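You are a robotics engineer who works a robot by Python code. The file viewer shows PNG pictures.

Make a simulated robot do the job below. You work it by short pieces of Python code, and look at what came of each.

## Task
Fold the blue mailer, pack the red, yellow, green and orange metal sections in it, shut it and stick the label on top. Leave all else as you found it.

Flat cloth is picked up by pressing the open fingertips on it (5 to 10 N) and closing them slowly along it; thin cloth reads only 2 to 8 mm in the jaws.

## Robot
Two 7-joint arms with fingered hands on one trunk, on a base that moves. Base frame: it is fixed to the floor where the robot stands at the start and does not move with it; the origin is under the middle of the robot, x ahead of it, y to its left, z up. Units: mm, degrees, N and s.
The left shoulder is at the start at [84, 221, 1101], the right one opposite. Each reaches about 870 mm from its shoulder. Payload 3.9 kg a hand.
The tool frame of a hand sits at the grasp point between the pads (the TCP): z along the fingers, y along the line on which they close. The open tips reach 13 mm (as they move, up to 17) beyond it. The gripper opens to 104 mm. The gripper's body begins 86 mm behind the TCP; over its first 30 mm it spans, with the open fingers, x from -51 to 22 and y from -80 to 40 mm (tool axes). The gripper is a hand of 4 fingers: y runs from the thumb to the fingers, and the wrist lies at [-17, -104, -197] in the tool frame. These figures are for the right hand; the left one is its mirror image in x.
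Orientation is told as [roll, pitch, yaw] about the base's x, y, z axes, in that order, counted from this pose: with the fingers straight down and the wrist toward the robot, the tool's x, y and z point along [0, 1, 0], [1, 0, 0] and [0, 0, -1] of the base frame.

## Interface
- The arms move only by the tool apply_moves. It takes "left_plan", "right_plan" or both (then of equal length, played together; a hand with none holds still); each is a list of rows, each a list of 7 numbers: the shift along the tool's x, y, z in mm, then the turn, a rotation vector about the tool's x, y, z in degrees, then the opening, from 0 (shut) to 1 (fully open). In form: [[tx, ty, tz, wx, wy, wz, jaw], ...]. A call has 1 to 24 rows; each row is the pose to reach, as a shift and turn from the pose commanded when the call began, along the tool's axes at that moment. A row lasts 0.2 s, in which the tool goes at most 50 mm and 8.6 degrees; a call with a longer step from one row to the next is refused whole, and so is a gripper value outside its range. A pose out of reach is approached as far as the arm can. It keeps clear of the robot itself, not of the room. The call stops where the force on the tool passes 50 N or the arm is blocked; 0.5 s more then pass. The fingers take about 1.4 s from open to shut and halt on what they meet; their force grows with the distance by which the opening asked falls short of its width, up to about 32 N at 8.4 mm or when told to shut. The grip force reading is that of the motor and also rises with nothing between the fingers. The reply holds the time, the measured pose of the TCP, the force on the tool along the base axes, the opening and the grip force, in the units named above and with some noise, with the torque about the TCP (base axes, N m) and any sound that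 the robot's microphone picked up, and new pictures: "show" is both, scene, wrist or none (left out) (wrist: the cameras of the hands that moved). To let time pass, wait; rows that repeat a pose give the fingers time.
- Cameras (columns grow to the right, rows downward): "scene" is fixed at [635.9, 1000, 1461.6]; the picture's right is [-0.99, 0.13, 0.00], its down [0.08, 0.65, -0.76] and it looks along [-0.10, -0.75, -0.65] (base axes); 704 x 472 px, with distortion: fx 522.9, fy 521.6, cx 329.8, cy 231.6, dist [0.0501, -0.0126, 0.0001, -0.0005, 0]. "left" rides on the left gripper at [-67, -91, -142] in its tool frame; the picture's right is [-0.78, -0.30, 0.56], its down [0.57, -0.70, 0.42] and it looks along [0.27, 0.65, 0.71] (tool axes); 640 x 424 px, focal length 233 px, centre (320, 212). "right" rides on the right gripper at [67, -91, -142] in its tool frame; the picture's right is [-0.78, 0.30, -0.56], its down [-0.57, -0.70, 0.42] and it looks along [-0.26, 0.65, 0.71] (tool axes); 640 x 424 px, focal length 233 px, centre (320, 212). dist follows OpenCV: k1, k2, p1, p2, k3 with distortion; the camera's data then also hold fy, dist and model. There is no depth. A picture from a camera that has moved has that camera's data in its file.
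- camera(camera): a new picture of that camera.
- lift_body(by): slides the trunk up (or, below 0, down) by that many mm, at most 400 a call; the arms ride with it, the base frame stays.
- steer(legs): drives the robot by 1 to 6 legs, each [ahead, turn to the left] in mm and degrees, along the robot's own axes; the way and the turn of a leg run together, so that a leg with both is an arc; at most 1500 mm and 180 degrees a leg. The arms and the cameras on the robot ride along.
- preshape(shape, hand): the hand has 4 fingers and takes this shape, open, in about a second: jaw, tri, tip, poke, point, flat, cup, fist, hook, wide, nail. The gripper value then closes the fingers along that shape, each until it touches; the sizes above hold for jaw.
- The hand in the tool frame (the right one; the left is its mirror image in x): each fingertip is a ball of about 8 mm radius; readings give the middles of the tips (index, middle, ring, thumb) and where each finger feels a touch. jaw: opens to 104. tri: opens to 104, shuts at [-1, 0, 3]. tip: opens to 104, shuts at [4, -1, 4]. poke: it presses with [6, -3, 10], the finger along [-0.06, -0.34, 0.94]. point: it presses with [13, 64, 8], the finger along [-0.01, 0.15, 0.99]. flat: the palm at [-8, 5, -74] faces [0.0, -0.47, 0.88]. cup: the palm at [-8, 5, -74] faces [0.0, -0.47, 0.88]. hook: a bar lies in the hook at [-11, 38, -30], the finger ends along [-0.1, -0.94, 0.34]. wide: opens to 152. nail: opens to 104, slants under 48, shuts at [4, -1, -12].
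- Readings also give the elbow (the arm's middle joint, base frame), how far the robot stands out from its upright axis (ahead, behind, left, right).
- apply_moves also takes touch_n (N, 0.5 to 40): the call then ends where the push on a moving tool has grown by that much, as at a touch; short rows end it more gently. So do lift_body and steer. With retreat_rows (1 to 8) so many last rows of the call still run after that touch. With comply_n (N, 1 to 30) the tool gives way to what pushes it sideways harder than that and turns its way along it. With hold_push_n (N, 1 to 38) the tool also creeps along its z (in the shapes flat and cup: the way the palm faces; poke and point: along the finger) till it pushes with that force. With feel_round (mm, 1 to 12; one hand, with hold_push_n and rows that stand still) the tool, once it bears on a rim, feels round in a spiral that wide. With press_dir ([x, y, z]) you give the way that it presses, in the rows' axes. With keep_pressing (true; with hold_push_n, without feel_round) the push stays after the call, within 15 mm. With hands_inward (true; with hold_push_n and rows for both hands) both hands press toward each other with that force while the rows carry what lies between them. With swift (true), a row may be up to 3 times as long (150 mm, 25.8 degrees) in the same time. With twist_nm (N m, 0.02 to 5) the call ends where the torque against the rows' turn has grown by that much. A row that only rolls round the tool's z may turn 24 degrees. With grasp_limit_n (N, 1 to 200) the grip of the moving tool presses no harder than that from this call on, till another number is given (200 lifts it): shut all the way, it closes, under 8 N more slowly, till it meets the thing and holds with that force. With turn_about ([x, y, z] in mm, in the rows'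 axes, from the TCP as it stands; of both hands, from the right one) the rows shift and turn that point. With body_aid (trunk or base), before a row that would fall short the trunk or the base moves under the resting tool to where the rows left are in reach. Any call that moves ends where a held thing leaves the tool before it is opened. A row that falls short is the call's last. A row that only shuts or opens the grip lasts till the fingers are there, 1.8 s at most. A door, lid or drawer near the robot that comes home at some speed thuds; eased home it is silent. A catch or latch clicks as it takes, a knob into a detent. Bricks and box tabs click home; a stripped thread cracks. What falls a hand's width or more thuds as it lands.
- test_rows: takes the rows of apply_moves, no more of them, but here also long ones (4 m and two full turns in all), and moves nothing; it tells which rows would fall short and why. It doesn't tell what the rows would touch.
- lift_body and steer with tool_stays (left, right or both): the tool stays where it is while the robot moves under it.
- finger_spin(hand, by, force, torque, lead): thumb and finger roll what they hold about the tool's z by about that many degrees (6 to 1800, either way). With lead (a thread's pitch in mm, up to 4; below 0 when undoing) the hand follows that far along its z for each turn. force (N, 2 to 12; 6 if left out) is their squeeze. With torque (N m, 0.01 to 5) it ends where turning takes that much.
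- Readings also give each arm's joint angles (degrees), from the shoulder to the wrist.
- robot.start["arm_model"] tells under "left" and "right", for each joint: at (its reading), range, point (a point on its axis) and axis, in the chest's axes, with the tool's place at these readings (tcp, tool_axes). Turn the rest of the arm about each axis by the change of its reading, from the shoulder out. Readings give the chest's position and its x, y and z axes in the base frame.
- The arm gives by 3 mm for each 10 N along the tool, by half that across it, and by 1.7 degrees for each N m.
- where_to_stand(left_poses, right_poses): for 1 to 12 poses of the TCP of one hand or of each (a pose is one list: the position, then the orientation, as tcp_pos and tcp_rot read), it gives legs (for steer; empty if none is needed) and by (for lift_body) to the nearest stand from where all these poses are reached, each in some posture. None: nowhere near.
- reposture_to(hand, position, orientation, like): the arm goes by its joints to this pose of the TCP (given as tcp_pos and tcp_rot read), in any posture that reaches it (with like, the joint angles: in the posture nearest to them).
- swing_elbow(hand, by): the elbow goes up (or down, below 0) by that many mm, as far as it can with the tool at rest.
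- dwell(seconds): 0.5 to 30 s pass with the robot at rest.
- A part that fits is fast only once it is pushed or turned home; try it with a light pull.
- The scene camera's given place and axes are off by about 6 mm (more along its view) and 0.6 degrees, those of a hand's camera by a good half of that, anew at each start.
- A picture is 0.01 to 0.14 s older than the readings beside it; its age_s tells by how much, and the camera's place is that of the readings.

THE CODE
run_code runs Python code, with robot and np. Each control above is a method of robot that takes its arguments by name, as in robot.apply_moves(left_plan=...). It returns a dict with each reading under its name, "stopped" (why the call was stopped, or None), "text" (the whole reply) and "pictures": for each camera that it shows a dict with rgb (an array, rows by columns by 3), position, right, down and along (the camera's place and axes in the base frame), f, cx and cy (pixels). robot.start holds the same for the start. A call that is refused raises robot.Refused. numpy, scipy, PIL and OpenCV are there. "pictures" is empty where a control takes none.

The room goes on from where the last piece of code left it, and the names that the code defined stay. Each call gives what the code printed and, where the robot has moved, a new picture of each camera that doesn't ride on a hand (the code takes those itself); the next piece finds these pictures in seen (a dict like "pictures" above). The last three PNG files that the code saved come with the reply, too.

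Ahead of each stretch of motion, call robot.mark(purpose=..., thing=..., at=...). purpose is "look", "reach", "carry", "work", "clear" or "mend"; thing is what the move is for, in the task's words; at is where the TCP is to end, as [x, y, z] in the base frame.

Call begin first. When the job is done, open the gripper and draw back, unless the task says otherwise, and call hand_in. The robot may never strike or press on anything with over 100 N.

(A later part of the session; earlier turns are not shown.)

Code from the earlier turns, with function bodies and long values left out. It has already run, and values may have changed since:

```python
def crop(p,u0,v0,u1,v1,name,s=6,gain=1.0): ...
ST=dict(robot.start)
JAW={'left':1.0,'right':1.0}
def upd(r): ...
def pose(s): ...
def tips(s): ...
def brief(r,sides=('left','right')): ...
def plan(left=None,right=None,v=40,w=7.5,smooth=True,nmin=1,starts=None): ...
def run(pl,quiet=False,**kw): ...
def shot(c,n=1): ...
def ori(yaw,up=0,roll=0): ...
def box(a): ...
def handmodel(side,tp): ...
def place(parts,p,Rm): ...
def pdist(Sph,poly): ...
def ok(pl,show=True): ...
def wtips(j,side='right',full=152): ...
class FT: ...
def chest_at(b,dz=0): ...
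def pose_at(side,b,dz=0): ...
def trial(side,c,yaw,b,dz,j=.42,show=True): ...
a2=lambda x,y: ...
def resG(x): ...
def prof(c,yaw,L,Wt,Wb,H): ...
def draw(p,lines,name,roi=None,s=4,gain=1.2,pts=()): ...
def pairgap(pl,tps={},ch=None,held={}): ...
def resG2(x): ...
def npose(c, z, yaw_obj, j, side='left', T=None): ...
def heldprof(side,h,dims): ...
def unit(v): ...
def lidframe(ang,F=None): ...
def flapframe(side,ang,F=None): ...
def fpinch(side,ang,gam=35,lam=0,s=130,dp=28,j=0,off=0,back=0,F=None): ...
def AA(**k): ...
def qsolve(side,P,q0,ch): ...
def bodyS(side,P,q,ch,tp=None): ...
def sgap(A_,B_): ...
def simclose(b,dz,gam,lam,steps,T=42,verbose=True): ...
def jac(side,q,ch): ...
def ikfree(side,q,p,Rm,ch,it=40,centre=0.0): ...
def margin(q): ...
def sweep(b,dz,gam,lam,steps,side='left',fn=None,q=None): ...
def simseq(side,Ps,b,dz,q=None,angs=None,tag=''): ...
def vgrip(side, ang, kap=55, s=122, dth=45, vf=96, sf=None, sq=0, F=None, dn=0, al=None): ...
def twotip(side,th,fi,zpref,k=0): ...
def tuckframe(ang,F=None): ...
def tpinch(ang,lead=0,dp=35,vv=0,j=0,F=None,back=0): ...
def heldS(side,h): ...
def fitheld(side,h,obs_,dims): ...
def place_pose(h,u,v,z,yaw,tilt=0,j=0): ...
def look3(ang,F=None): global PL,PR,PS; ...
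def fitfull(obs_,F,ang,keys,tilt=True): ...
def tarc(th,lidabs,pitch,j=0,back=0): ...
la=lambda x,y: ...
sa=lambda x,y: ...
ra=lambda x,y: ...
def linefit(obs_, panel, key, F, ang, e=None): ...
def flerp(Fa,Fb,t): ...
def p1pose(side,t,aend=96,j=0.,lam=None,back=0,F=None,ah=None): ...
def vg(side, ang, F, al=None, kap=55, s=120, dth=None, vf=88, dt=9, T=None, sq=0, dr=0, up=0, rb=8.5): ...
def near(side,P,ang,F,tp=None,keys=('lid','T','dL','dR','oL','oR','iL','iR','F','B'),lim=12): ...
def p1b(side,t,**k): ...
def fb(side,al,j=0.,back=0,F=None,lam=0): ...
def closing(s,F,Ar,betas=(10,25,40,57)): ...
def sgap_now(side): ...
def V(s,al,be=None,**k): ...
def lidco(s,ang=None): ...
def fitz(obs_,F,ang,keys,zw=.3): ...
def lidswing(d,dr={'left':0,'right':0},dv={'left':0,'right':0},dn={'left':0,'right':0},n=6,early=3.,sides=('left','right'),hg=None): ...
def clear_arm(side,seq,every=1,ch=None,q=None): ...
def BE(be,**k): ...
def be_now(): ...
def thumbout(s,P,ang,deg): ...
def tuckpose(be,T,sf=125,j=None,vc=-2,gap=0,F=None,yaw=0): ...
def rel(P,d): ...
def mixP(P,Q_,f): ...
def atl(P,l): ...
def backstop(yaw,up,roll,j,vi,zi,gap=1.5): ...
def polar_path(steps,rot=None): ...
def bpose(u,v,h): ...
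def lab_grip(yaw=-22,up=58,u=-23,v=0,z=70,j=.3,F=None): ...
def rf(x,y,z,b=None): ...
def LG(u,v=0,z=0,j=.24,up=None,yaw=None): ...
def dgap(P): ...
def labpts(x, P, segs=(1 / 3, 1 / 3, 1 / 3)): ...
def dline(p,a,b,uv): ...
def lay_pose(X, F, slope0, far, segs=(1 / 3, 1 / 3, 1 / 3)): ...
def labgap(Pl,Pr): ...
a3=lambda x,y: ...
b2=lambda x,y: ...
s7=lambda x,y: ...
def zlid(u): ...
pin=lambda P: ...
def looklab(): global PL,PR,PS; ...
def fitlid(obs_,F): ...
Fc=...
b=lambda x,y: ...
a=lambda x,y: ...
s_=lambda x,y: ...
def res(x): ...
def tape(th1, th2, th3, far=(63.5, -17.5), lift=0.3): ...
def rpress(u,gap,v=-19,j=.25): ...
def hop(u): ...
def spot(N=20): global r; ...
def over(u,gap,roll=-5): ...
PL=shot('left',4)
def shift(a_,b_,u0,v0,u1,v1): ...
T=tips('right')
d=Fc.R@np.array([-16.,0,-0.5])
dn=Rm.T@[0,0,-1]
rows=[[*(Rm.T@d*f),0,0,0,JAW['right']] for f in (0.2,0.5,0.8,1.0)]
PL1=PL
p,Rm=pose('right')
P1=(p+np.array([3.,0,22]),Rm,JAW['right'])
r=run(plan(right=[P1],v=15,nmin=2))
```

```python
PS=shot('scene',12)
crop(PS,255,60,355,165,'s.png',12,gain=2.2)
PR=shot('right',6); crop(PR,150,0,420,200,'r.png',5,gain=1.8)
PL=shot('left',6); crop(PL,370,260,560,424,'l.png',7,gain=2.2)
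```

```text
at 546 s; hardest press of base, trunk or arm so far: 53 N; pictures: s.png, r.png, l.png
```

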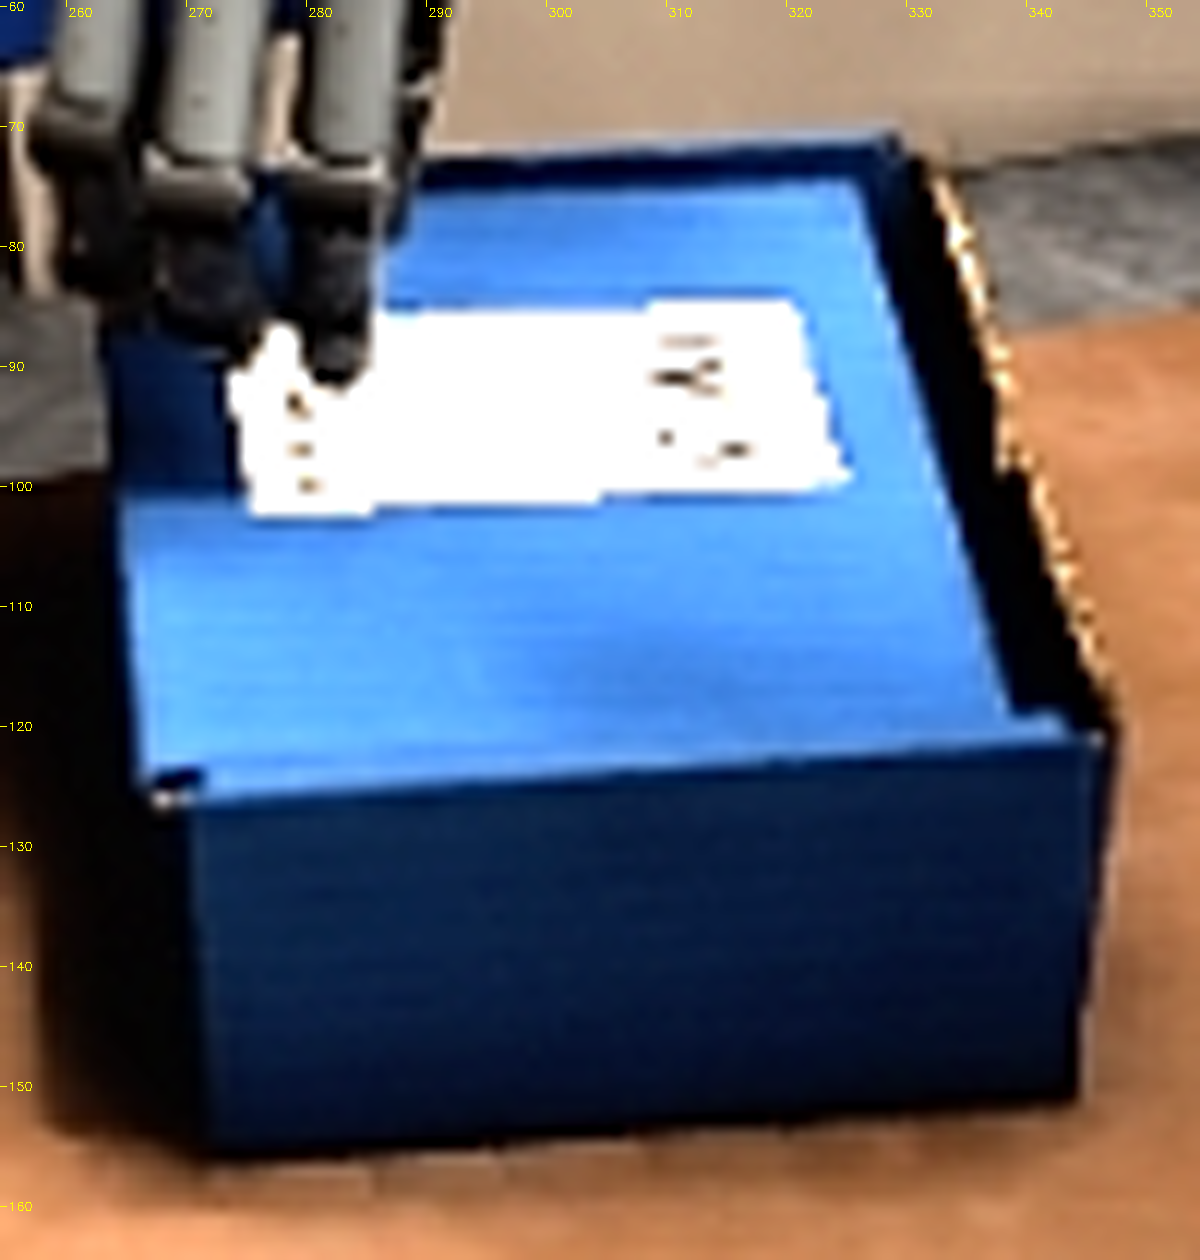

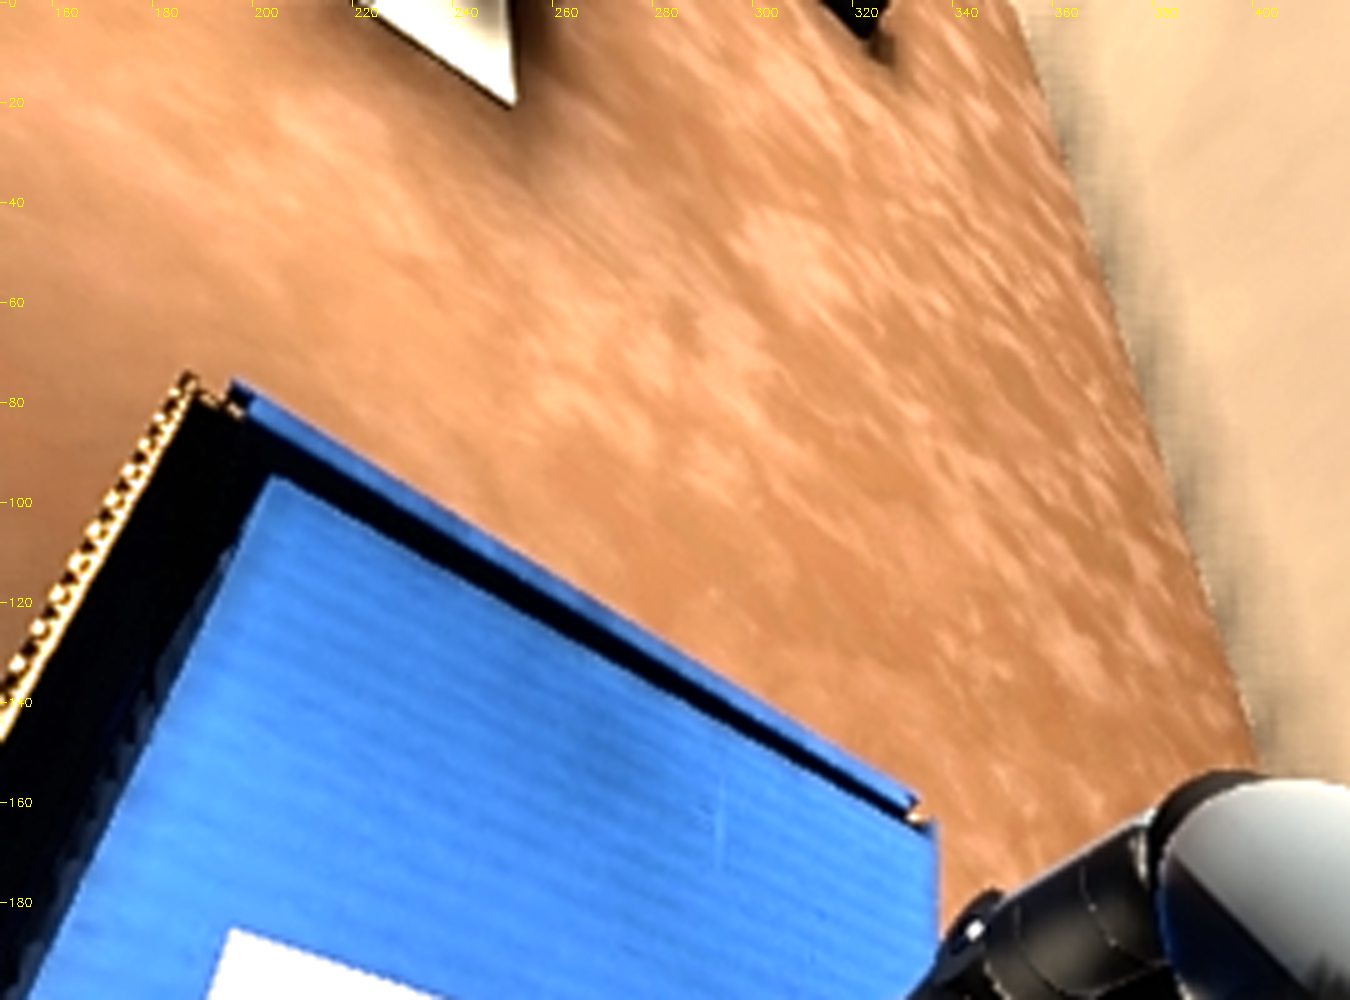

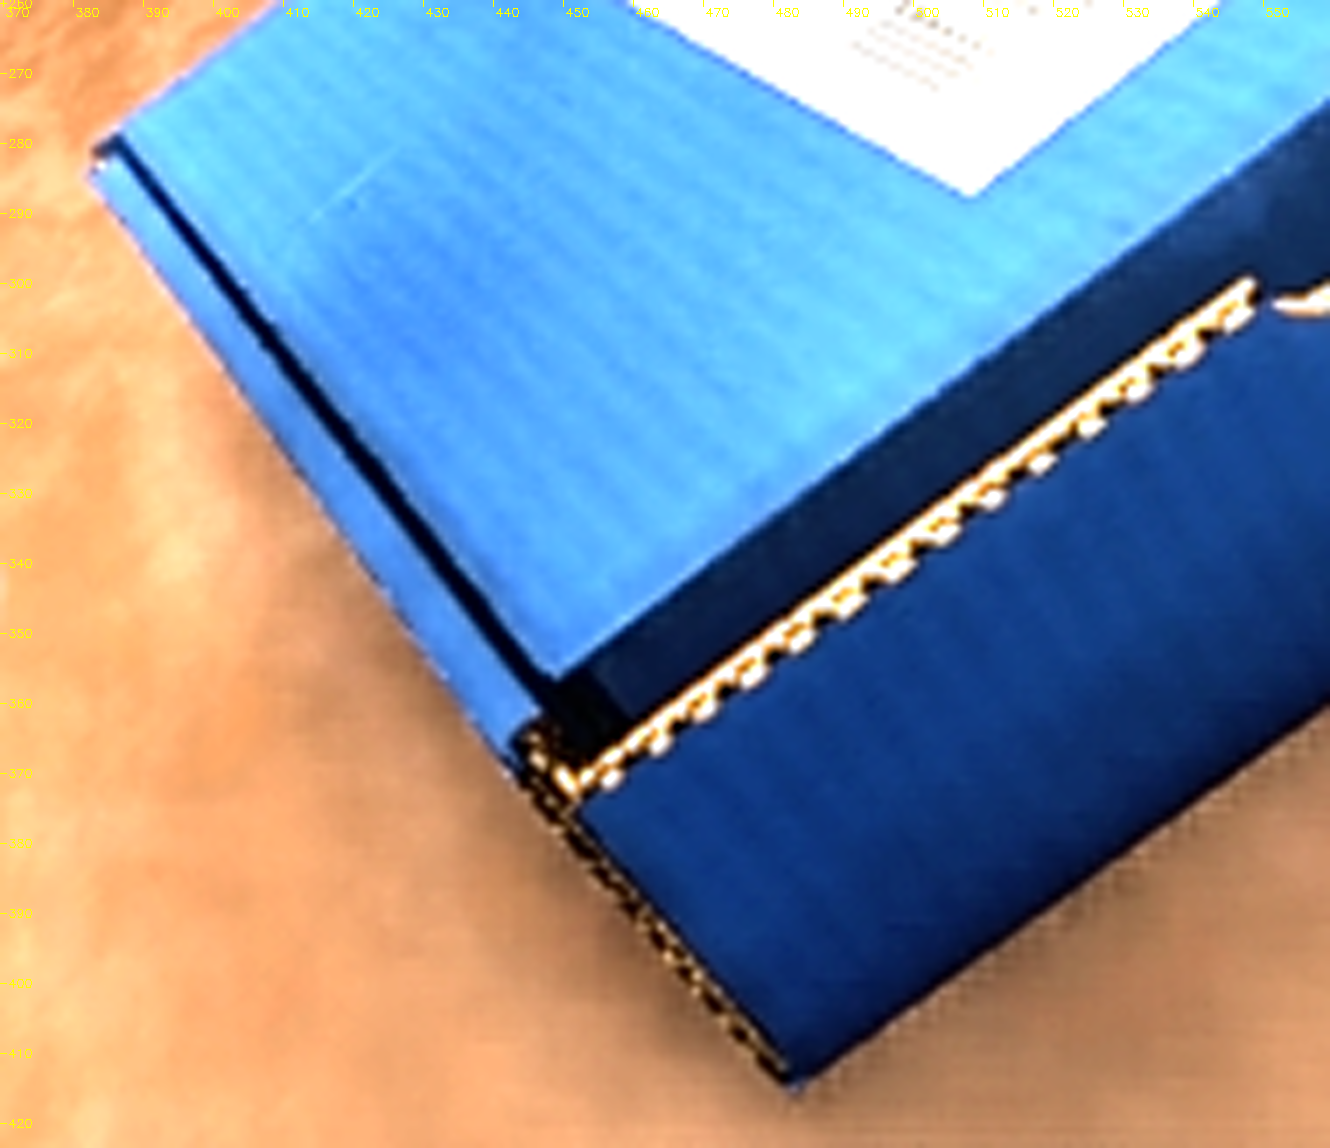

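```python
ANG=dict(F=86.6,B=83.4,lid=98.5,T=82,dL=88,dR=88,oL=90,oR=90,iL=180,iR=180)
Bw={k:Fc.w(v) for k,v in box(ANG).items()}
print({k:box(ANG)[k].round(1).tolist() for k in('F','B','lid','T')})
def contact(side,Rm,j,vi,zi,key,us,gap):
    T=wtips(j,side);hm=handmodel(side,T)
    for u in us:
        p=Fc.w(np.array([u,vi,zi]))-Rm@T[1];H=place(hm,p,Rm)
        g={hk:min(pdist(S_,Bw[k]).min() for k in key)-1.5 for hk,S_ in H.items()}
        if min(g.values())<=gap: break
    return (p,Rm,j),{k:round(float(x),1) for k,x in g.items()},((T@Rm.T+p-Fc.o)@Fc.R).round(1)
for yaw,up,j in[(0,-8,.65),(5,-10,.65),(0,-10,.65),(10,-12,.65),(0,-12,.55),(0,-5,.8)]:
    P,g,T=contact('right',ori(Fc.th+yaw,up),j,5,69,('B','lid'),np.arange(130,80,-.5),0)
    print('R',yaw,up,j,P[0].round(),g,T.tolist(),clear_arm('right',plan(right=[P])['right'],every=99)[0])
for yaw,up,j in[(0,35,.65),(0,50,.65),(-5,50,.65),(0,40,.1),(0,50,.1),(-5,45,.1),(-10,45,0.1)]:
    P,g,T=contact('left',ori(Fc.th+yaw,up),j,32,63,('F',),np.arange(-130,-70,.5),0)
    print('L',yaw,up,j,P[0].round(),g,T.tolist(),clear_arm('left',plan(left=[P])['left'],every=99)[0])
```

```text
{'F': [[-81.5, -121.5, 0.0], [-86.0, -121.5, 75.4], [-86.0, 121.5, 75.4], [-81.5, 121.5, 0.0]], 'B': [[81.5, -121.5, 0.0], [90.5, -121.5, 77.5], [90.5, 121.5, 77.5], [81.5, 121.5, 0.0]], 'lid': [[90.5, -114.0, 77.5], [-68.9, -114.0, 72.2], [-68.9, 114.0, 72.2], [90.5, 114.0, 77.5]], 'T': [[-68.9, -109.0, 72.2], [-74.6, -109.0, 19.5], [-76.1, -103.0, 5.6], [-76.7, -89.0, -0.4], [-76.7, 89.0, -0.4], [-76.1, 103.0, 5.6], [-74.6, 109.0, 19.5], [-68.9, 109.0, 72.2]]}
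R 0 -8 0.65 [ 599. -115.  875.] {'index': -0.1, 'middle': 0.5, 'ring': 0.5, 'thumb': 2.6, 'palm': 64.6, 'wrist': 120.2, 'cam': 134.1} [[99.3, 28.0, 69.8], [99.5, 5.0, 69.0], [100.1, -18.4, 73.0], [-13.9, 16.3, 86.7]] [(0, 451, 95, 48, 0), (12, 353, 59, 24, 0)]
R 5 -10 0.65 [ 600. -120.  877.] {'index': -0.4, 'middle': 1.9, 'ring': 4.2, 'thumb': 6.5, 'palm': 65.1, 'wrist': 123.2, 'cam': 138.4} [[98.8, 27.9, 69.8], [101.0, 5.0, 69.0], [103.7, -18.3, 72.9], [-12.3, 6.4, 90.6]] [(0, 451, 95, 48, 0), (11, 364, 59, 26, 0)]
R 0 -10 0.65 [ 599. -115.  877.] {'index': -0.4, 'middle': -0.0, 'ring': 0.2, 'thumb': 6.6, 'palm': 65.1, 'wrist': 123.3, 'cam': 138.3} [[98.8, 28.0, 69.8], [99.0, 5.0, 69.0], [99.7, -18.5, 72.9], [-13.8, 16.3, 90.6]] [(0, 451, 95, 48, 0), (12, 355, 59, 24, 0)]
R 10 -12 0.65 [ 602. -124.  879.] {'index': -0.3, 'middle': 3.9, 'ring': 8.3, 'thumb': 10.3, 'palm': 65.4, 'wrist': 126.0, 'cam': 142.4} [[98.9, 27.7, 69.8], [103.0, 5.0, 69.0], [107.9, -17.9, 72.9], [-9.2, -3.3, 94.5]] [(0, 451, 95, 48, 0), (11, 375, 59, 28, 0)]
R 0 -12 0.55 [ 607. -115.  877.] {'index': -0.3, 'middle': -0.0, 'ring': 0.3, 'thumb': 6.8, 'palm': 64.1, 'wrist': 124.6, 'cam': 140.5} [[98.9, 27.3, 69.8], [99.0, 5.0, 69.0], [99.8, -17.7, 72.9], [1.9, 16.3, 91.4]] [(0, 451, 95, 48, 0), (12, 358, 59, 22, 0)]
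R 0 -5 0.8 [ 617. -114.  868.] {'index': 28.7, 'middle': 30.7, 'ring': 30.1, 'thumb': -1.6, 'palm': 59.4, 'wrist': 110.3, 'cam': 122.8} [[129.8, 29.3, 69.8], [130.0, 5.0, 69.0], [130.3, -19.4, 73.0], [-6.9, 16.3, 82.7]] [(0, 451, 95, 48, 0), (12, 356, 59, 20, 0)]
L 0 35 0.65 [ 412. -113.  827.] {'index': 0.4, 'middle': -0.3, 'ring': 1.8, 'thumb': 97.9, 'palm': 75.5, 'wrist': 158.8, 'cam': 188.5} [[-95.2, 8.9, 63.5], [-94.5, 32.0, 63.0], [-96.8, 55.4, 66.3], [-189.5, 20.7, -1.5]] [(0, 257, 204, 15, 0), (9, 355, -12, 0, 5)]
L 0 50 0.65 [ 421. -113.  815.] {'index': 0.5, 'middle': -0.3, 'ring': 2.6, 'thumb': 81.3, 'palm': 79.3, 'wrist': 162.2, 'cam': 190.8} [[-95.3, 8.9, 63.3], [-94.5, 32.0, 63.0], [-97.6, 55.4, 65.6], [-169.6, 20.7, -23.8]] [(0, 257, 204, 15, 0), (9, 345, -27, 3, 0)]
L -5 50 0.65 [ 420. -109.  815.] {'index': 2.5, 'middle': -0.3, 'ring': 0.6, 'thumb': 81.9, 'palm': 80.0, 'wrist': 161.0, 'cam': 196.9} [[-97.3, 9.1, 63.3], [-94.5, 32.0, 63.0], [-95.5, 55.6, 65.6], [-170.3, 27.3, -23.8]] [(0, 257, 204, 15, 0), (9, 323, -27, 10, 0)]
L 0 40 0.1 [ 444. -112.  850.] {'index': 1.9, 'middle': -0.0, 'ring': 3.5, 'thumb': 28.3, 'palm': 67.7, 'wrist': 136.9, 'cam': 163.2} [[-98.2, 13.0, 63.4], [-97.5, 32.0, 63.0], [-100.1, 51.4, 66.1], [-122.5, 20.7, 44.2]] [(0, 257, 204, 15, 0), (7, 350, 33, 0, 5)]
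L 0 50 0.1 [ 447. -112.  847.] {'index': 1.0, 'middle': -0.4, 'ring': 3.1, 'thumb': 22.4, 'palm': 68.6, 'wrist': 136.9, 'cam': 163.0} [[-95.8, 13.0, 63.3], [-95.0, 32.0, 63.0], [-98.1, 51.4, 65.6], [-116.4, 20.7, 40.2]] [(0, 257, 204, 15, 0), (7, 344, 29, 1, 0)]
L -5 45 0.1 [ 445. -111.  849.] {'index': 3.1, 'middle': -0.4, 'ring': 1.4, 'thumb': 26.1, 'palm': 69.4, 'wrist': 135.6, 'cam': 169.0} [[-98.4, 13.1, 63.4], [-96.0, 32.0, 63.0], [-97.1, 51.6, 65.8], [-120.2, 22.8, 42.1]] [(0, 257, 204, 15, 0), (7, 330, 31, 7, 0)]
L -10 45 0.1 [ 444. -110.  849.] {'index': 4.7, 'middle': -0.4, 'ring': -0.3, 'thumb': 26.8, 'palm': 69.5, 'wrist': 133.4, 'cam': 173.7} [[-100.1, 13.4, 63.4], [-96.0, 32.0, 63.0], [-95.4, 51.6, 65.8], [-120.9, 24.9, 42.1]] [(0, 257, 204, 15, 0), (7, 311, 31, 14, 0)]
at 546 s; hardest press of base, trunk or arm so far: 53 N; pictures: none, as the robot has not moved
```

```python
CR,gR,TR=contact('right',ori(Fc.th+1,-12),.62,5,68,('B','lid'),np.arange(130,80,-.5),0)
CL,gL,TL=contact('left',ori(Fc.th-9,42),.1,30,63,('F',),np.arange(-130,-70,.5),0)
print(gR,TR,gL,TL)
R1=rel(CR,[9,0,0]);R0=rel(CR,[11,0,30])
L1=rel(CL,[-6,0,0]);L0=rel(CL,[-30,10,30])
pl=plan(left=[L0,L1],right=[R0,R1],v=35,w=7.5)
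print(len(pl['left']),ok(pl),pairgap(pl))
for s in pl: print(s,clear_arm(s,pl[s],every=3)[0])
for i,P in enumerate(pl['right']): print(i,near('right',P,ANG,Fc,lim=14)[:3],near('left',pl['left'][i],ANG,Fc,lim=14)[:2])
```

```text
{'index': -0.1, 'middle': 0.6, 'ring': 1.3, 'thumb': 8.4, 'palm': 63.9, 'wrist': 124.7, 'cam': 140.7} [[ 99.   27.8  68.8]
 [ 99.5   5.   68. ]
 [100.7 -18.2  71.9]
 [ -8.2  14.4  92.6]] {'index': 4.4, 'middle': -0.5, 'ring': -0.2, 'thumb': 28.1, 'palm': 69.6, 'wrist': 133.7, 'cam': 172.6} [[-100.2   11.3   63.4]
 [ -96.5   30.    63. ]
 [ -96.1   49.6   66. ]
 [-122.3   22.6   43.4]]
14 True [144, 141, 133, 102, 77, 61, 58, 66, 83, 101, 112, 108, 93, 86]
left [(0, 257, 204, 15, 0), (3, 281, 177, 18, 0), (6, 309, 133, 27, 0), (9, 324, 84, 19, 0), (12, 322, 38, 13, 0), (13, 321, 33, 12, 0)]
right [(0, 451, 95, 48, 0), (3, 446, 96, 45, 0), (6, 417, 95, 38, 0), (9, 378, 91, 31, 0), (12, 360, 69, 24, 0), (13, 361, 58, 22, 0)]
0 [] []
1 [] []
2 [] []
3 [] []
4 [] []
5 [] []
6 [] []
7 [] []
8 [] []
9 [] []
10 [] []
11 [] []
12 [(9, 'index', 'B'), (9, 'index', 'lid'), (9, 'middle', 'B')] [(11, 'middle', 'F'), (12, 'ring', 'F')]
13 [(8, 'thumb', 'lid'), (9, 'index', 'B'), (9, 'index', 'lid')] [(5, 'middle', 'F'), (6, 'ring', 'F')]
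at 546 s; hardest press of base, trunk or arm so far: 53 N; pictures: scene
```

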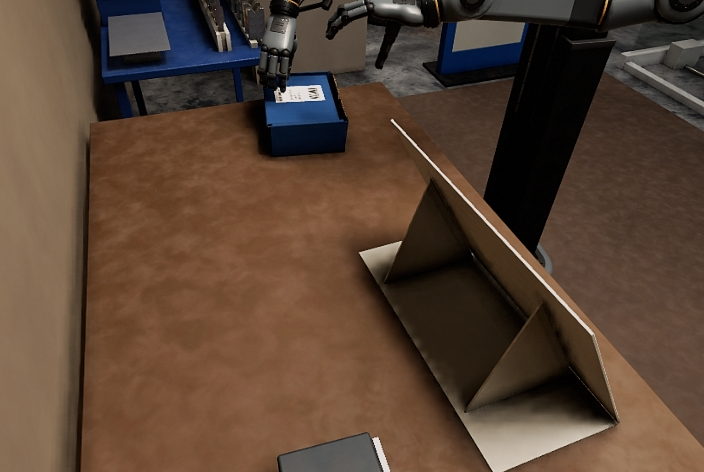

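```python
robot.mark(purpose='mend',thing='back wall of the blue mailer',at=R1[0].round().tolist())
r=run(pl)
for s in('left','right'): print(s,((tips(s)-Fc.o)@Fc.R).round(1).tolist())
PS=shot('scene',6);crop(PS,235,30,395,170,'s.png',8,gain=1.8)
PL=shot('left',3);crop(PL,0,0,640,424,'l.png',2,gain=1.5)
PR=shot('right',3);crop(PR,0,0,640,424,'r.png',2,gain=1.2)
```

```text
t 551.6 stopped: None
  left [435.5, -111.5, 850.5] [-0.1, -41.7, -8.4] F [-0.6, 0.4, 0.8] M [0.0, -0.01, 0.05] w 15.1 gf 0.0 elb [-44.4, 51.8, 1108.1] q [-23.3, 15.7, -32.7, 101.1, 76.2, 17.9, -70.4]
  right [610.0, -115.1, 878.1] [-0.2, 12.1, 1.9] F [0.3, -0.3, -0.1] M [-0.02, 0.04, 0.0] w 93.5 gf 0.0 elb [314.5, -362.4, 1207.4] q [55.4, -1.6, -74.2, 40.6, 33.2, -55.3, 68.1]
  * left joints allow a turn about the tool's z of : [320.0, -50.0]
  * right joints allow a turn about the tool's z of : [10.0, -40.0]
  * hardest press of base, trunk or arm so far : 53 N
  * stops so far : 1
left [[-107.5, 12.2, 64.8], [-104.4, 30.7, 63.3], [-104.3, 50.8, 67.3], [-130.0, 23.2, 44.4]]
right [[106.3, 28.4, 69.4], [107.5, 5.1, 69.0], [108.1, -17.4, 72.2], [-0.6, 14.2, 93.0]]
at 552 s; hardest press of base, trunk or arm so far: 53 N; pictures: scene, s.png, l.png, r.png
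```

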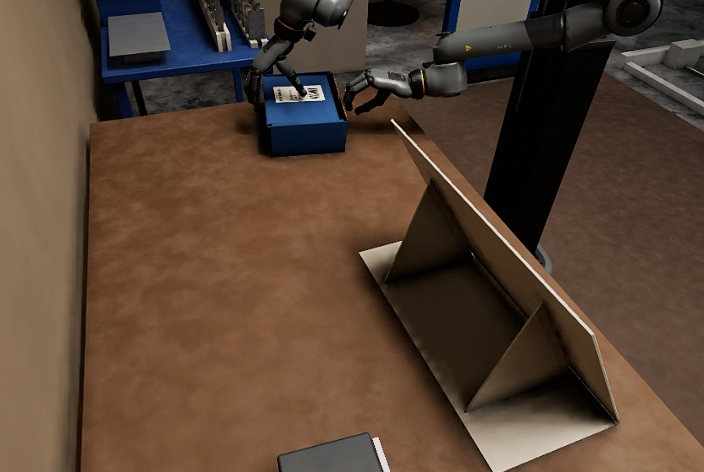

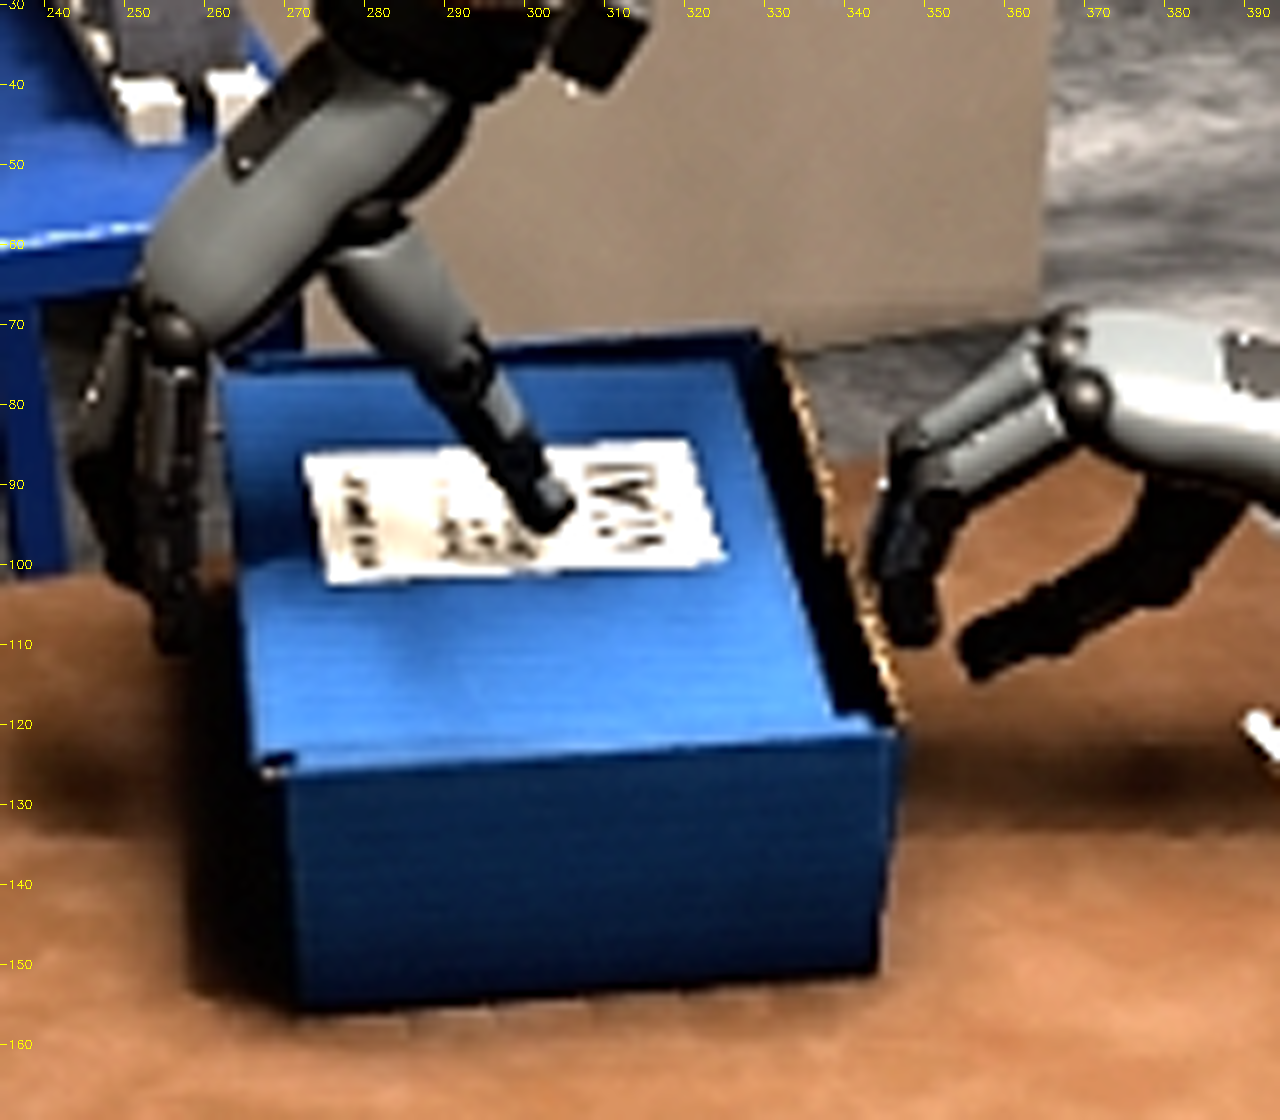

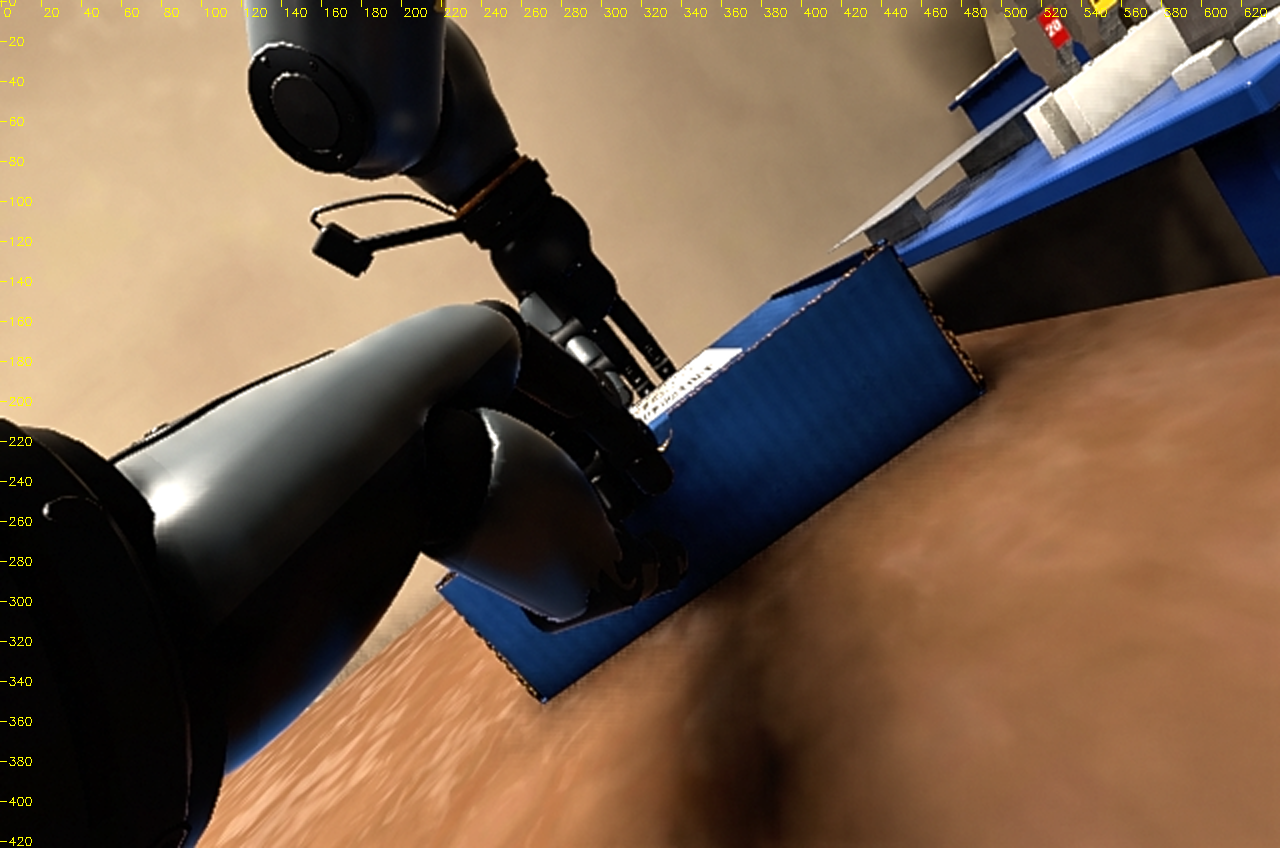

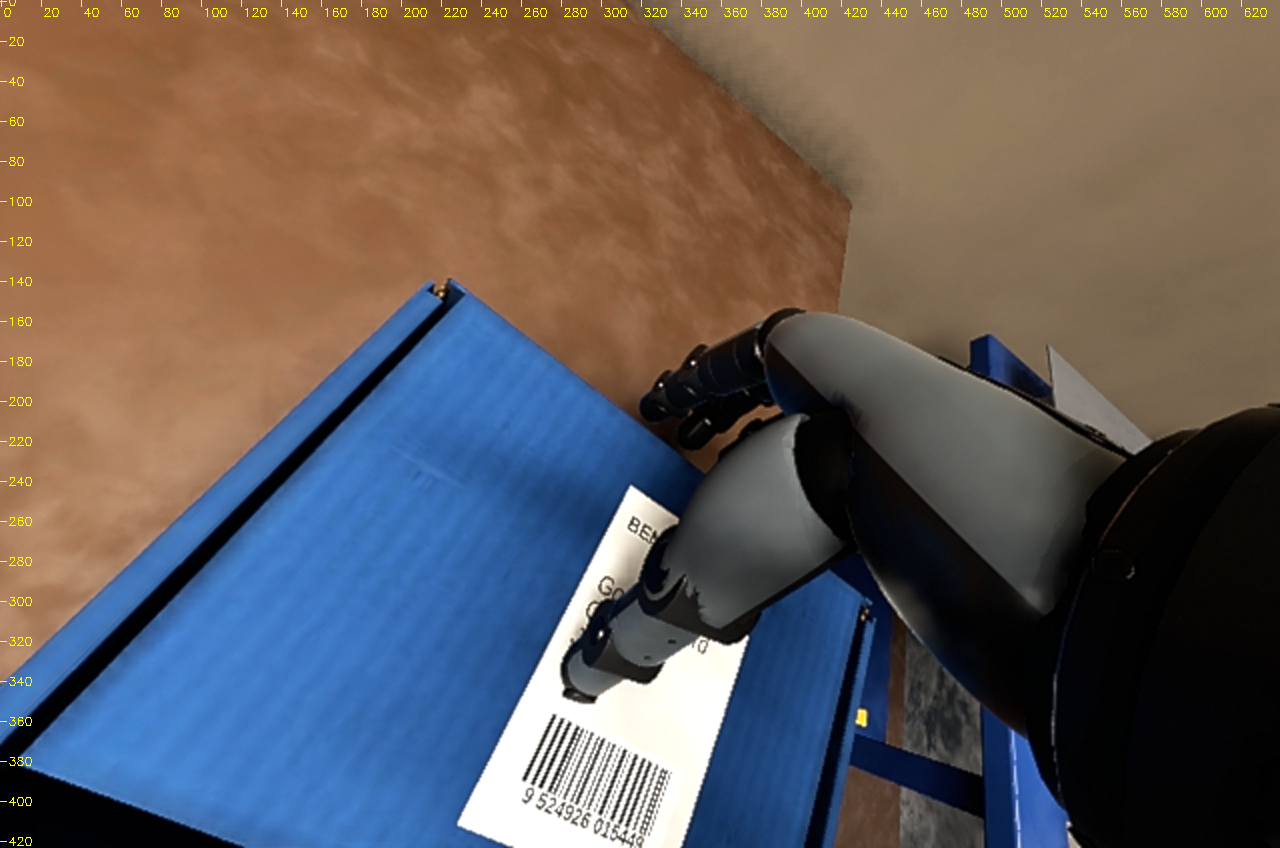

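```python
dl=[4,8,10,11,12,13,14,14.5,15];dr=[4,8,12,15,17.5,19.5,21,22.5,24]
PLs=(*pose('left'),JAW['left']);PRs=(*pose('right'),JAW['right'])
pl={'left':[PLs]+[rel(PLs,[d,0,0]) for d in dl],'right':[PRs]+[rel(PRs,[-d,0,0]) for d in dr]}
robot.mark(purpose='mend',thing='back wall of the blue mailer',at=pl['right'][-1][0].round().tolist())
r=run(pl,touch_n=9)
for s in('left','right'): print(s,((tips(s)-Fc.o)@Fc.R).round(1).tolist())
PS=shot('scene',6);crop(PS,235,30,395,170,'s.png',8,gain=1.8)
PL=shot('left',3);crop(PL,0,0,640,424,'l.png',2,gain=1.5)
PR=shot('right',3);crop(PR,0,0,640,424,'r.png',2,gain=1.2)
```

```text
t 553.9 stopped: None
  left [448.6, -112.9, 851.5] [-0.1, -41.9, -8.4] F [-6.6, 1.4, 2.2] M [0.01, -0.23, 0.09] w 15.0 gf 0.1 elb [-37.5, 47.7, 1104.9] q [-21.8, 14.6, -31.9, 99.7, 76.6, 17.2, -70.9]
  right [589.9, -116.6, 879.5] [-0.3, 11.7, 1.9] F [8.4, -0.3, 0.4] M [-0.07, -0.08, -0.03] w 93.6 gf 0.1 elb [311.5, -385.1, 1199.2] q [51.8, 2.9, -74.0, 51.2, 28.5, -59.6, 72.2]
  * left_touch : [None, [12.2, 32.8, 0.9], None, None]
  * right_touch : [[11.6, 49.2, -0.6], [-11.3, 49.5, 5.0], None, None]
  * left joints allow a turn about the tool's z of : [150.0, -40.0]
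  * right joints allow a turn about the tool's z of : [20.0, -60.0]
  * hardest press of base, trunk or arm so far : 53 N
  * stops so far : 1
left [[-94.4, 10.6, 65.9], [-94.0, 29.1, 64.1], [-91.2, 49.2, 68.3], [-116.9, 21.6, 45.4]]
right [[87.9, 27.3, 69.6], [88.7, 4.6, 69.7], [88.1, -18.6, 74.0], [-20.7, 13.0, 94.0]]
at 554 s; hardest press of base, trunk or arm so far: 53 N; pictures: scene, s.png, l.png, r.png
```

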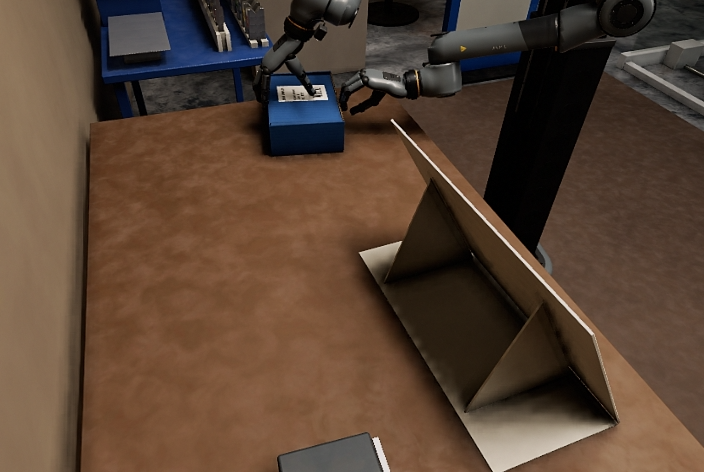

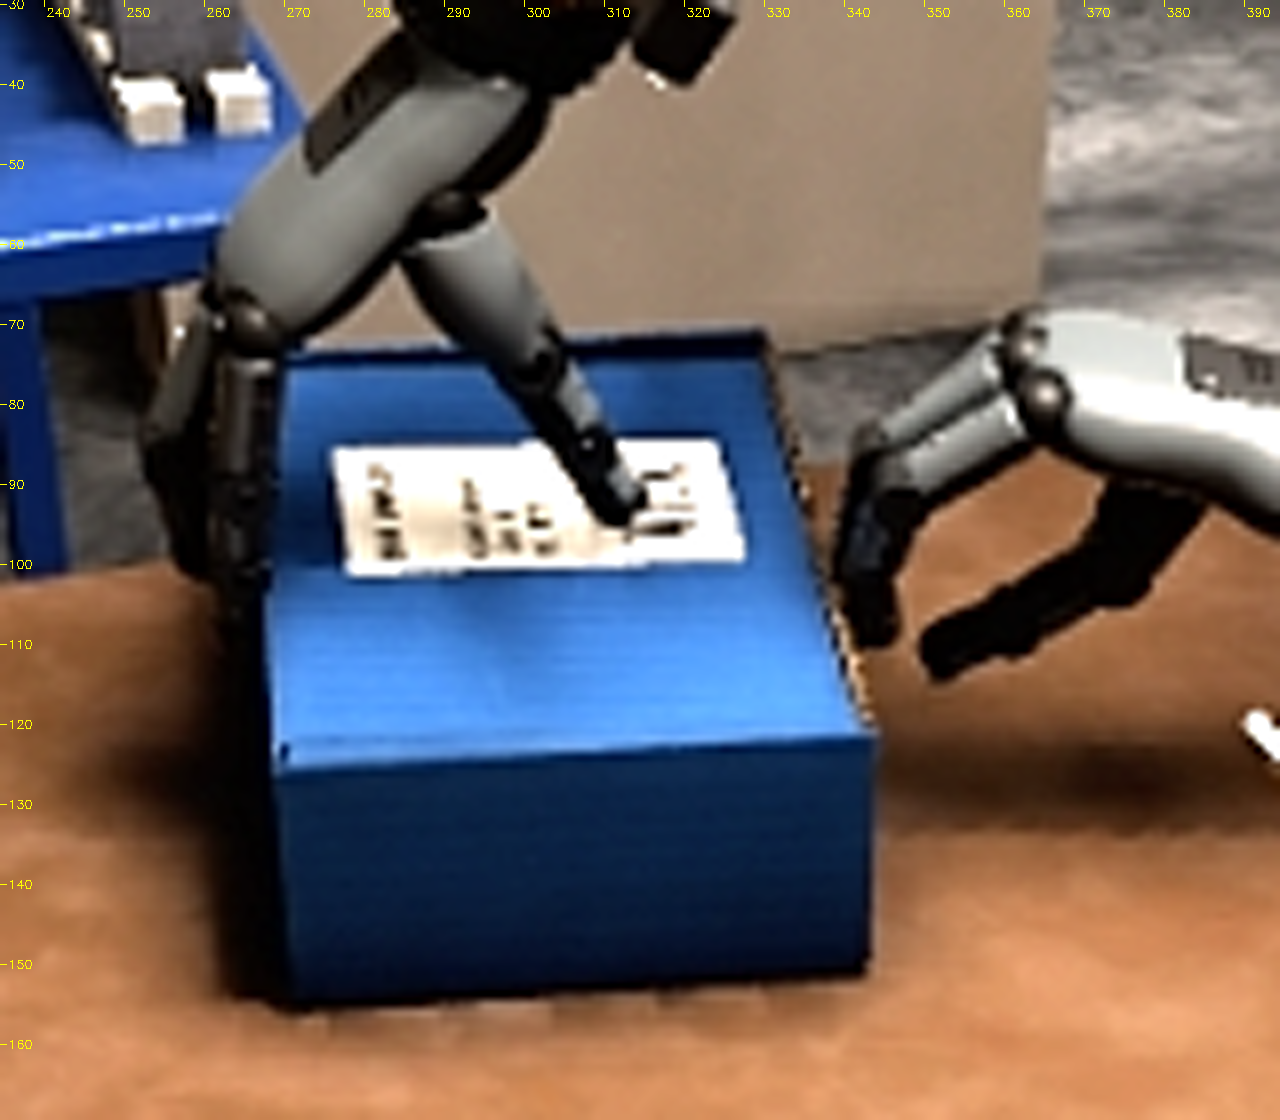

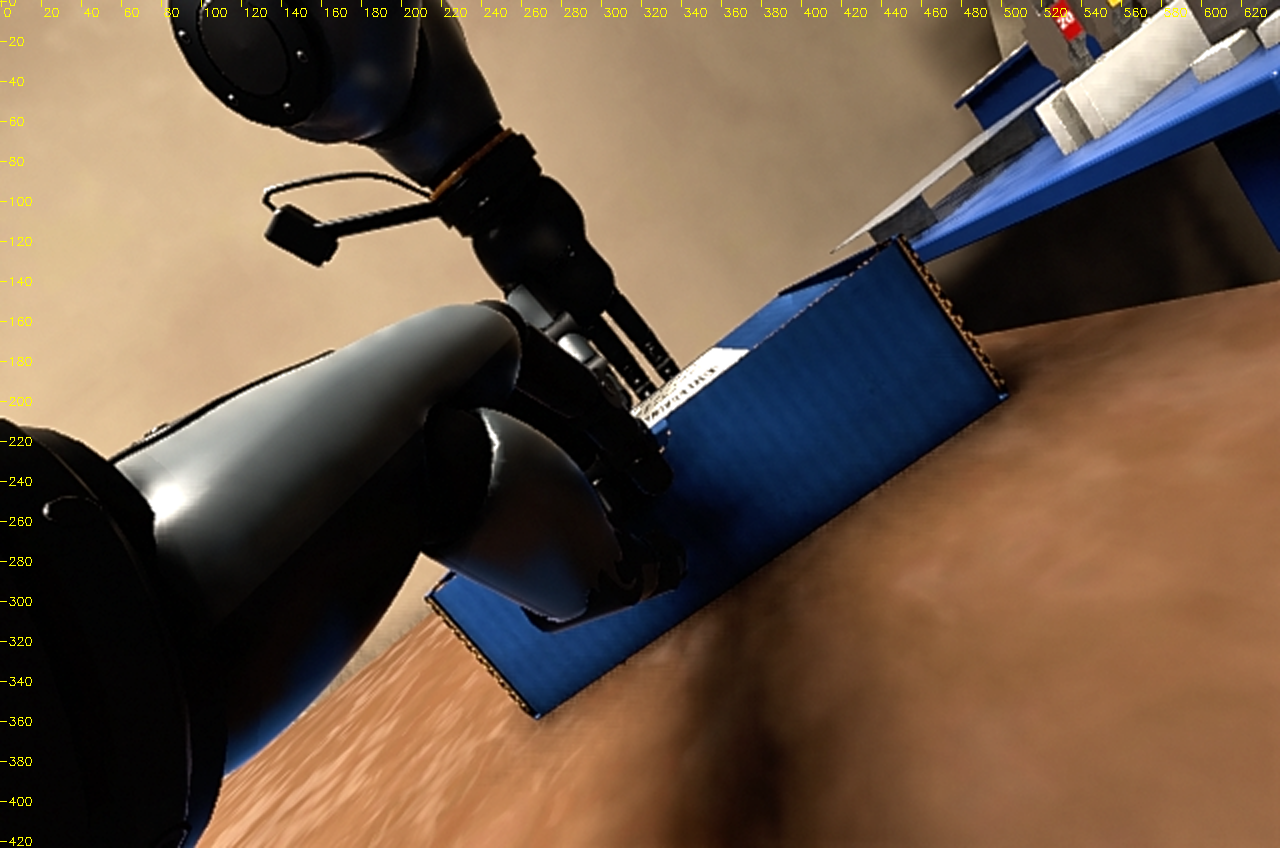

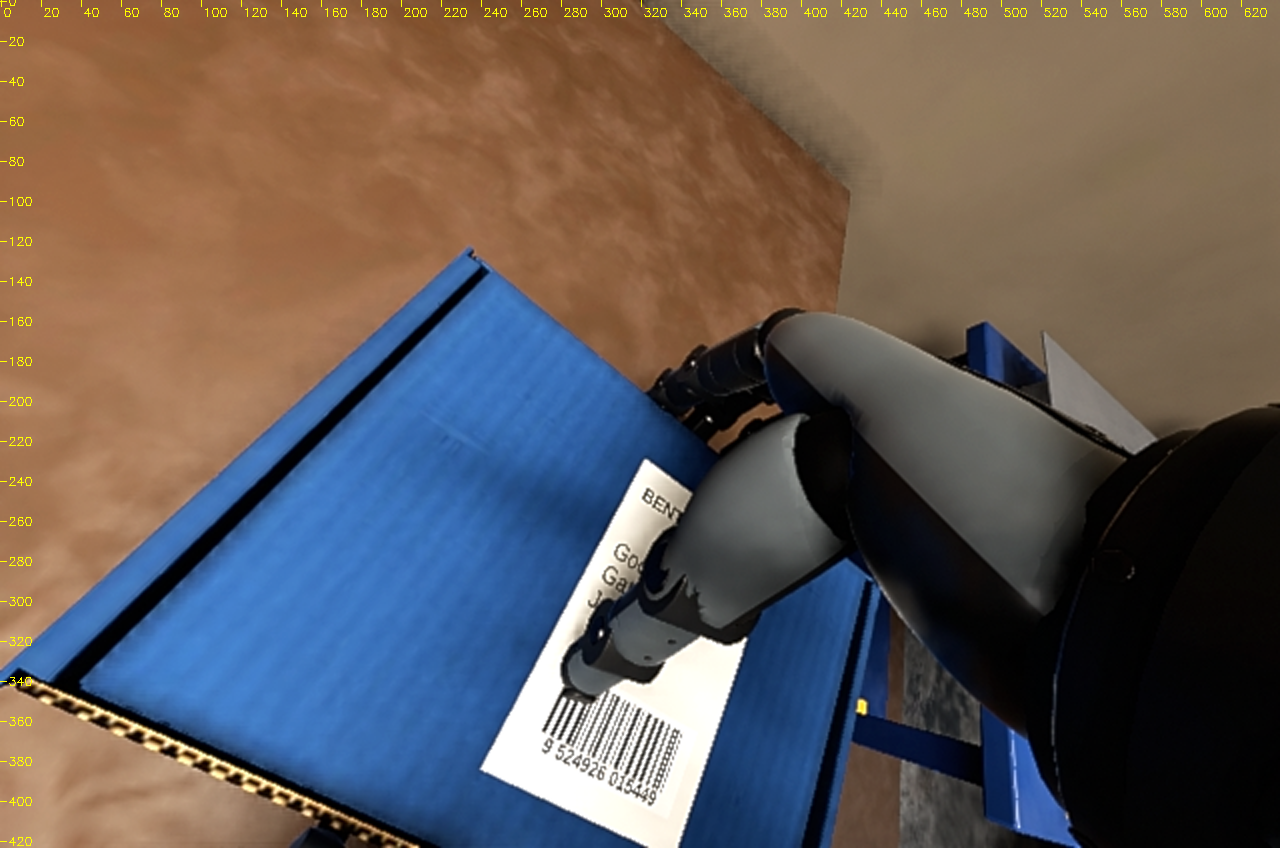

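```python
PLs=(*pose('left'),JAW['left']);PRs=(*pose('right'),JAW['right'])
Lw=[rel(PLs,[-28,0,8]),(np.array([395,-60,935.]),ori(-10,38),.3),(np.array([400,-5,1030.]),ori(-12,33),.7)]
Rw=[rel(PRs,[19,0,10]),rel(PRs,[14,-5,60]),(np.array([500,-300,1060.]),ori(20,20),.7)]
pl=plan(left=Lw,right=Rw,v=32,w=7)
good=ok(pl);pg=pairgap(pl);print(len(pl['left']),good,pg)
cl={s:clear_arm(s,pl[s],every=2)[0] for s in pl};print(cl)
A2=dict(ANG,F=88,B=87,lid=95)
for i,P in enumerate(pl['right'][:7]): print(i,((P[0]-Fc.o)@Fc.R).round(),near('right',P,A2,Fc,lim=14)[:3],near('left',pl['left'][i],A2,Fc,lim=14)[:2])
```

```text
13 True [54, 73, 99, 111, 115, 120, 130, 139, 146, 166, 197, 220, 227]
{'left': [(0, 325, 35, 36, 0), (2, 333, 41, 38, 0), (4, 330, 70, 21, 0), (6, 316, 103, 12, 0), (8, 305, 136, 7, 0), (10, 295, 171, 4, 0), (12, 289, 191, 2, 0)], 'right': [(0, 356, 60, 27, 0), (2, 360, 83, 27, 0), (4, 376, 148, 38, 0), (6, 426, 201, 44, 0), (8, 491, 223, 30, 0), (10, 559, 232, 18, 0), (12, 592, 233, 14, 0)]}
0 [34. 14. 86.] [(-8, 'index', 'B'), (-7, 'index', 'lid'), (-7, 'middle', 'B')] [(-4, 'middle', 'F'), (-3, 'ring', 'F')]
1 [45. 15. 89.] [(3, 'index', 'B'), (3, 'index', 'lid'), (3, 'middle', 'B')] [(4, 'middle', 'F'), (5, 'ring', 'F')]
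2 [ 53.  14. 109.] [] []
3 [ 49.  10. 140.] [] []
4 [ 42.   1. 170.] [] []
5 [ 31. -15. 195.] [] []
6 [ 19. -35. 216.] [] []
at 554 s; hardest press of base, trunk or arm so far: 53 N; pictures: scene
```

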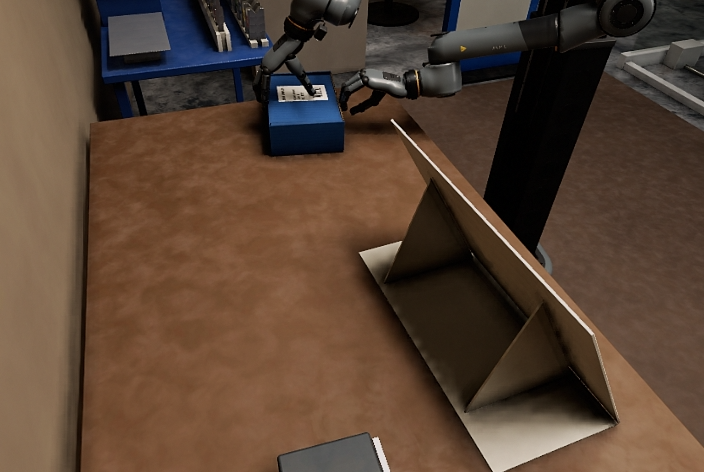

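```python
Lw=[rel(PLs,[-28,0,8]),(np.array([405,-55,935.]),ori(-10,38),.3),(np.array([425,10,1020.]),ori(-12,33),.7)]
Rw=[rel(PRs,[23,0,8]),rel(PRs,[18,-5,60]),(np.array([510,-300,1055.]),ori(20,20),.7)]
pl=plan(left=Lw,right=Rw,v=32,w=7)
assert ok(pl) and min(pairgap(pl))>40
robot.mark(purpose='clear',thing='blue mailer',at=Rw[-1][0].round().tolist())
r=run(pl)
PS=shot('scene',8);crop(PS,235,30,395,170,'s.png',8,gain=1.6)
PL=shot('left',4);crop(PL,0,0,640,424,'l.png',2,gain=1.4)
PR=shot('right',4);crop(PR,0,0,640,424,'r.png',2,gain=1.2)
```

```text
t 557.0 stopped: None
  left [425.7, 10.2, 1018.0] [0.4, -33.1, -12.1] F [-0.7, -0.2, -0.3] M [-0.01, 0.02, -0.01] w 105.0 gf 0.0 elb [-3.7, 265.9, 1275.5] q [-22.1, 70.4, -17.6, 135.0, 157.4, 27.7, -100.5]
  right [509.4, -299.4, 1052.9] [0.5, -19.8, 19.6] F [-0.3, 0.3, 0.2] M [-0.01, 0.01, -0.02] w 100.2 gf 0.0 elb [204.1, -676.3, 1249.6] q [26.2, 63.3, -66.6, 126.3, -11.0, -50.5, 81.5]
  * left joints allow a turn about the tool's z of : [300.0, -130.0]
  * right joints allow a turn about the tool's z of : [100.0, -260.0]
  * hardest press of base, trunk or arm so far : 53 N
  * stops so far : 1
at 557 s; hardest press of base, trunk or arm so far: 53 N; pictures: scene, s.png, l.png, r.png
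```

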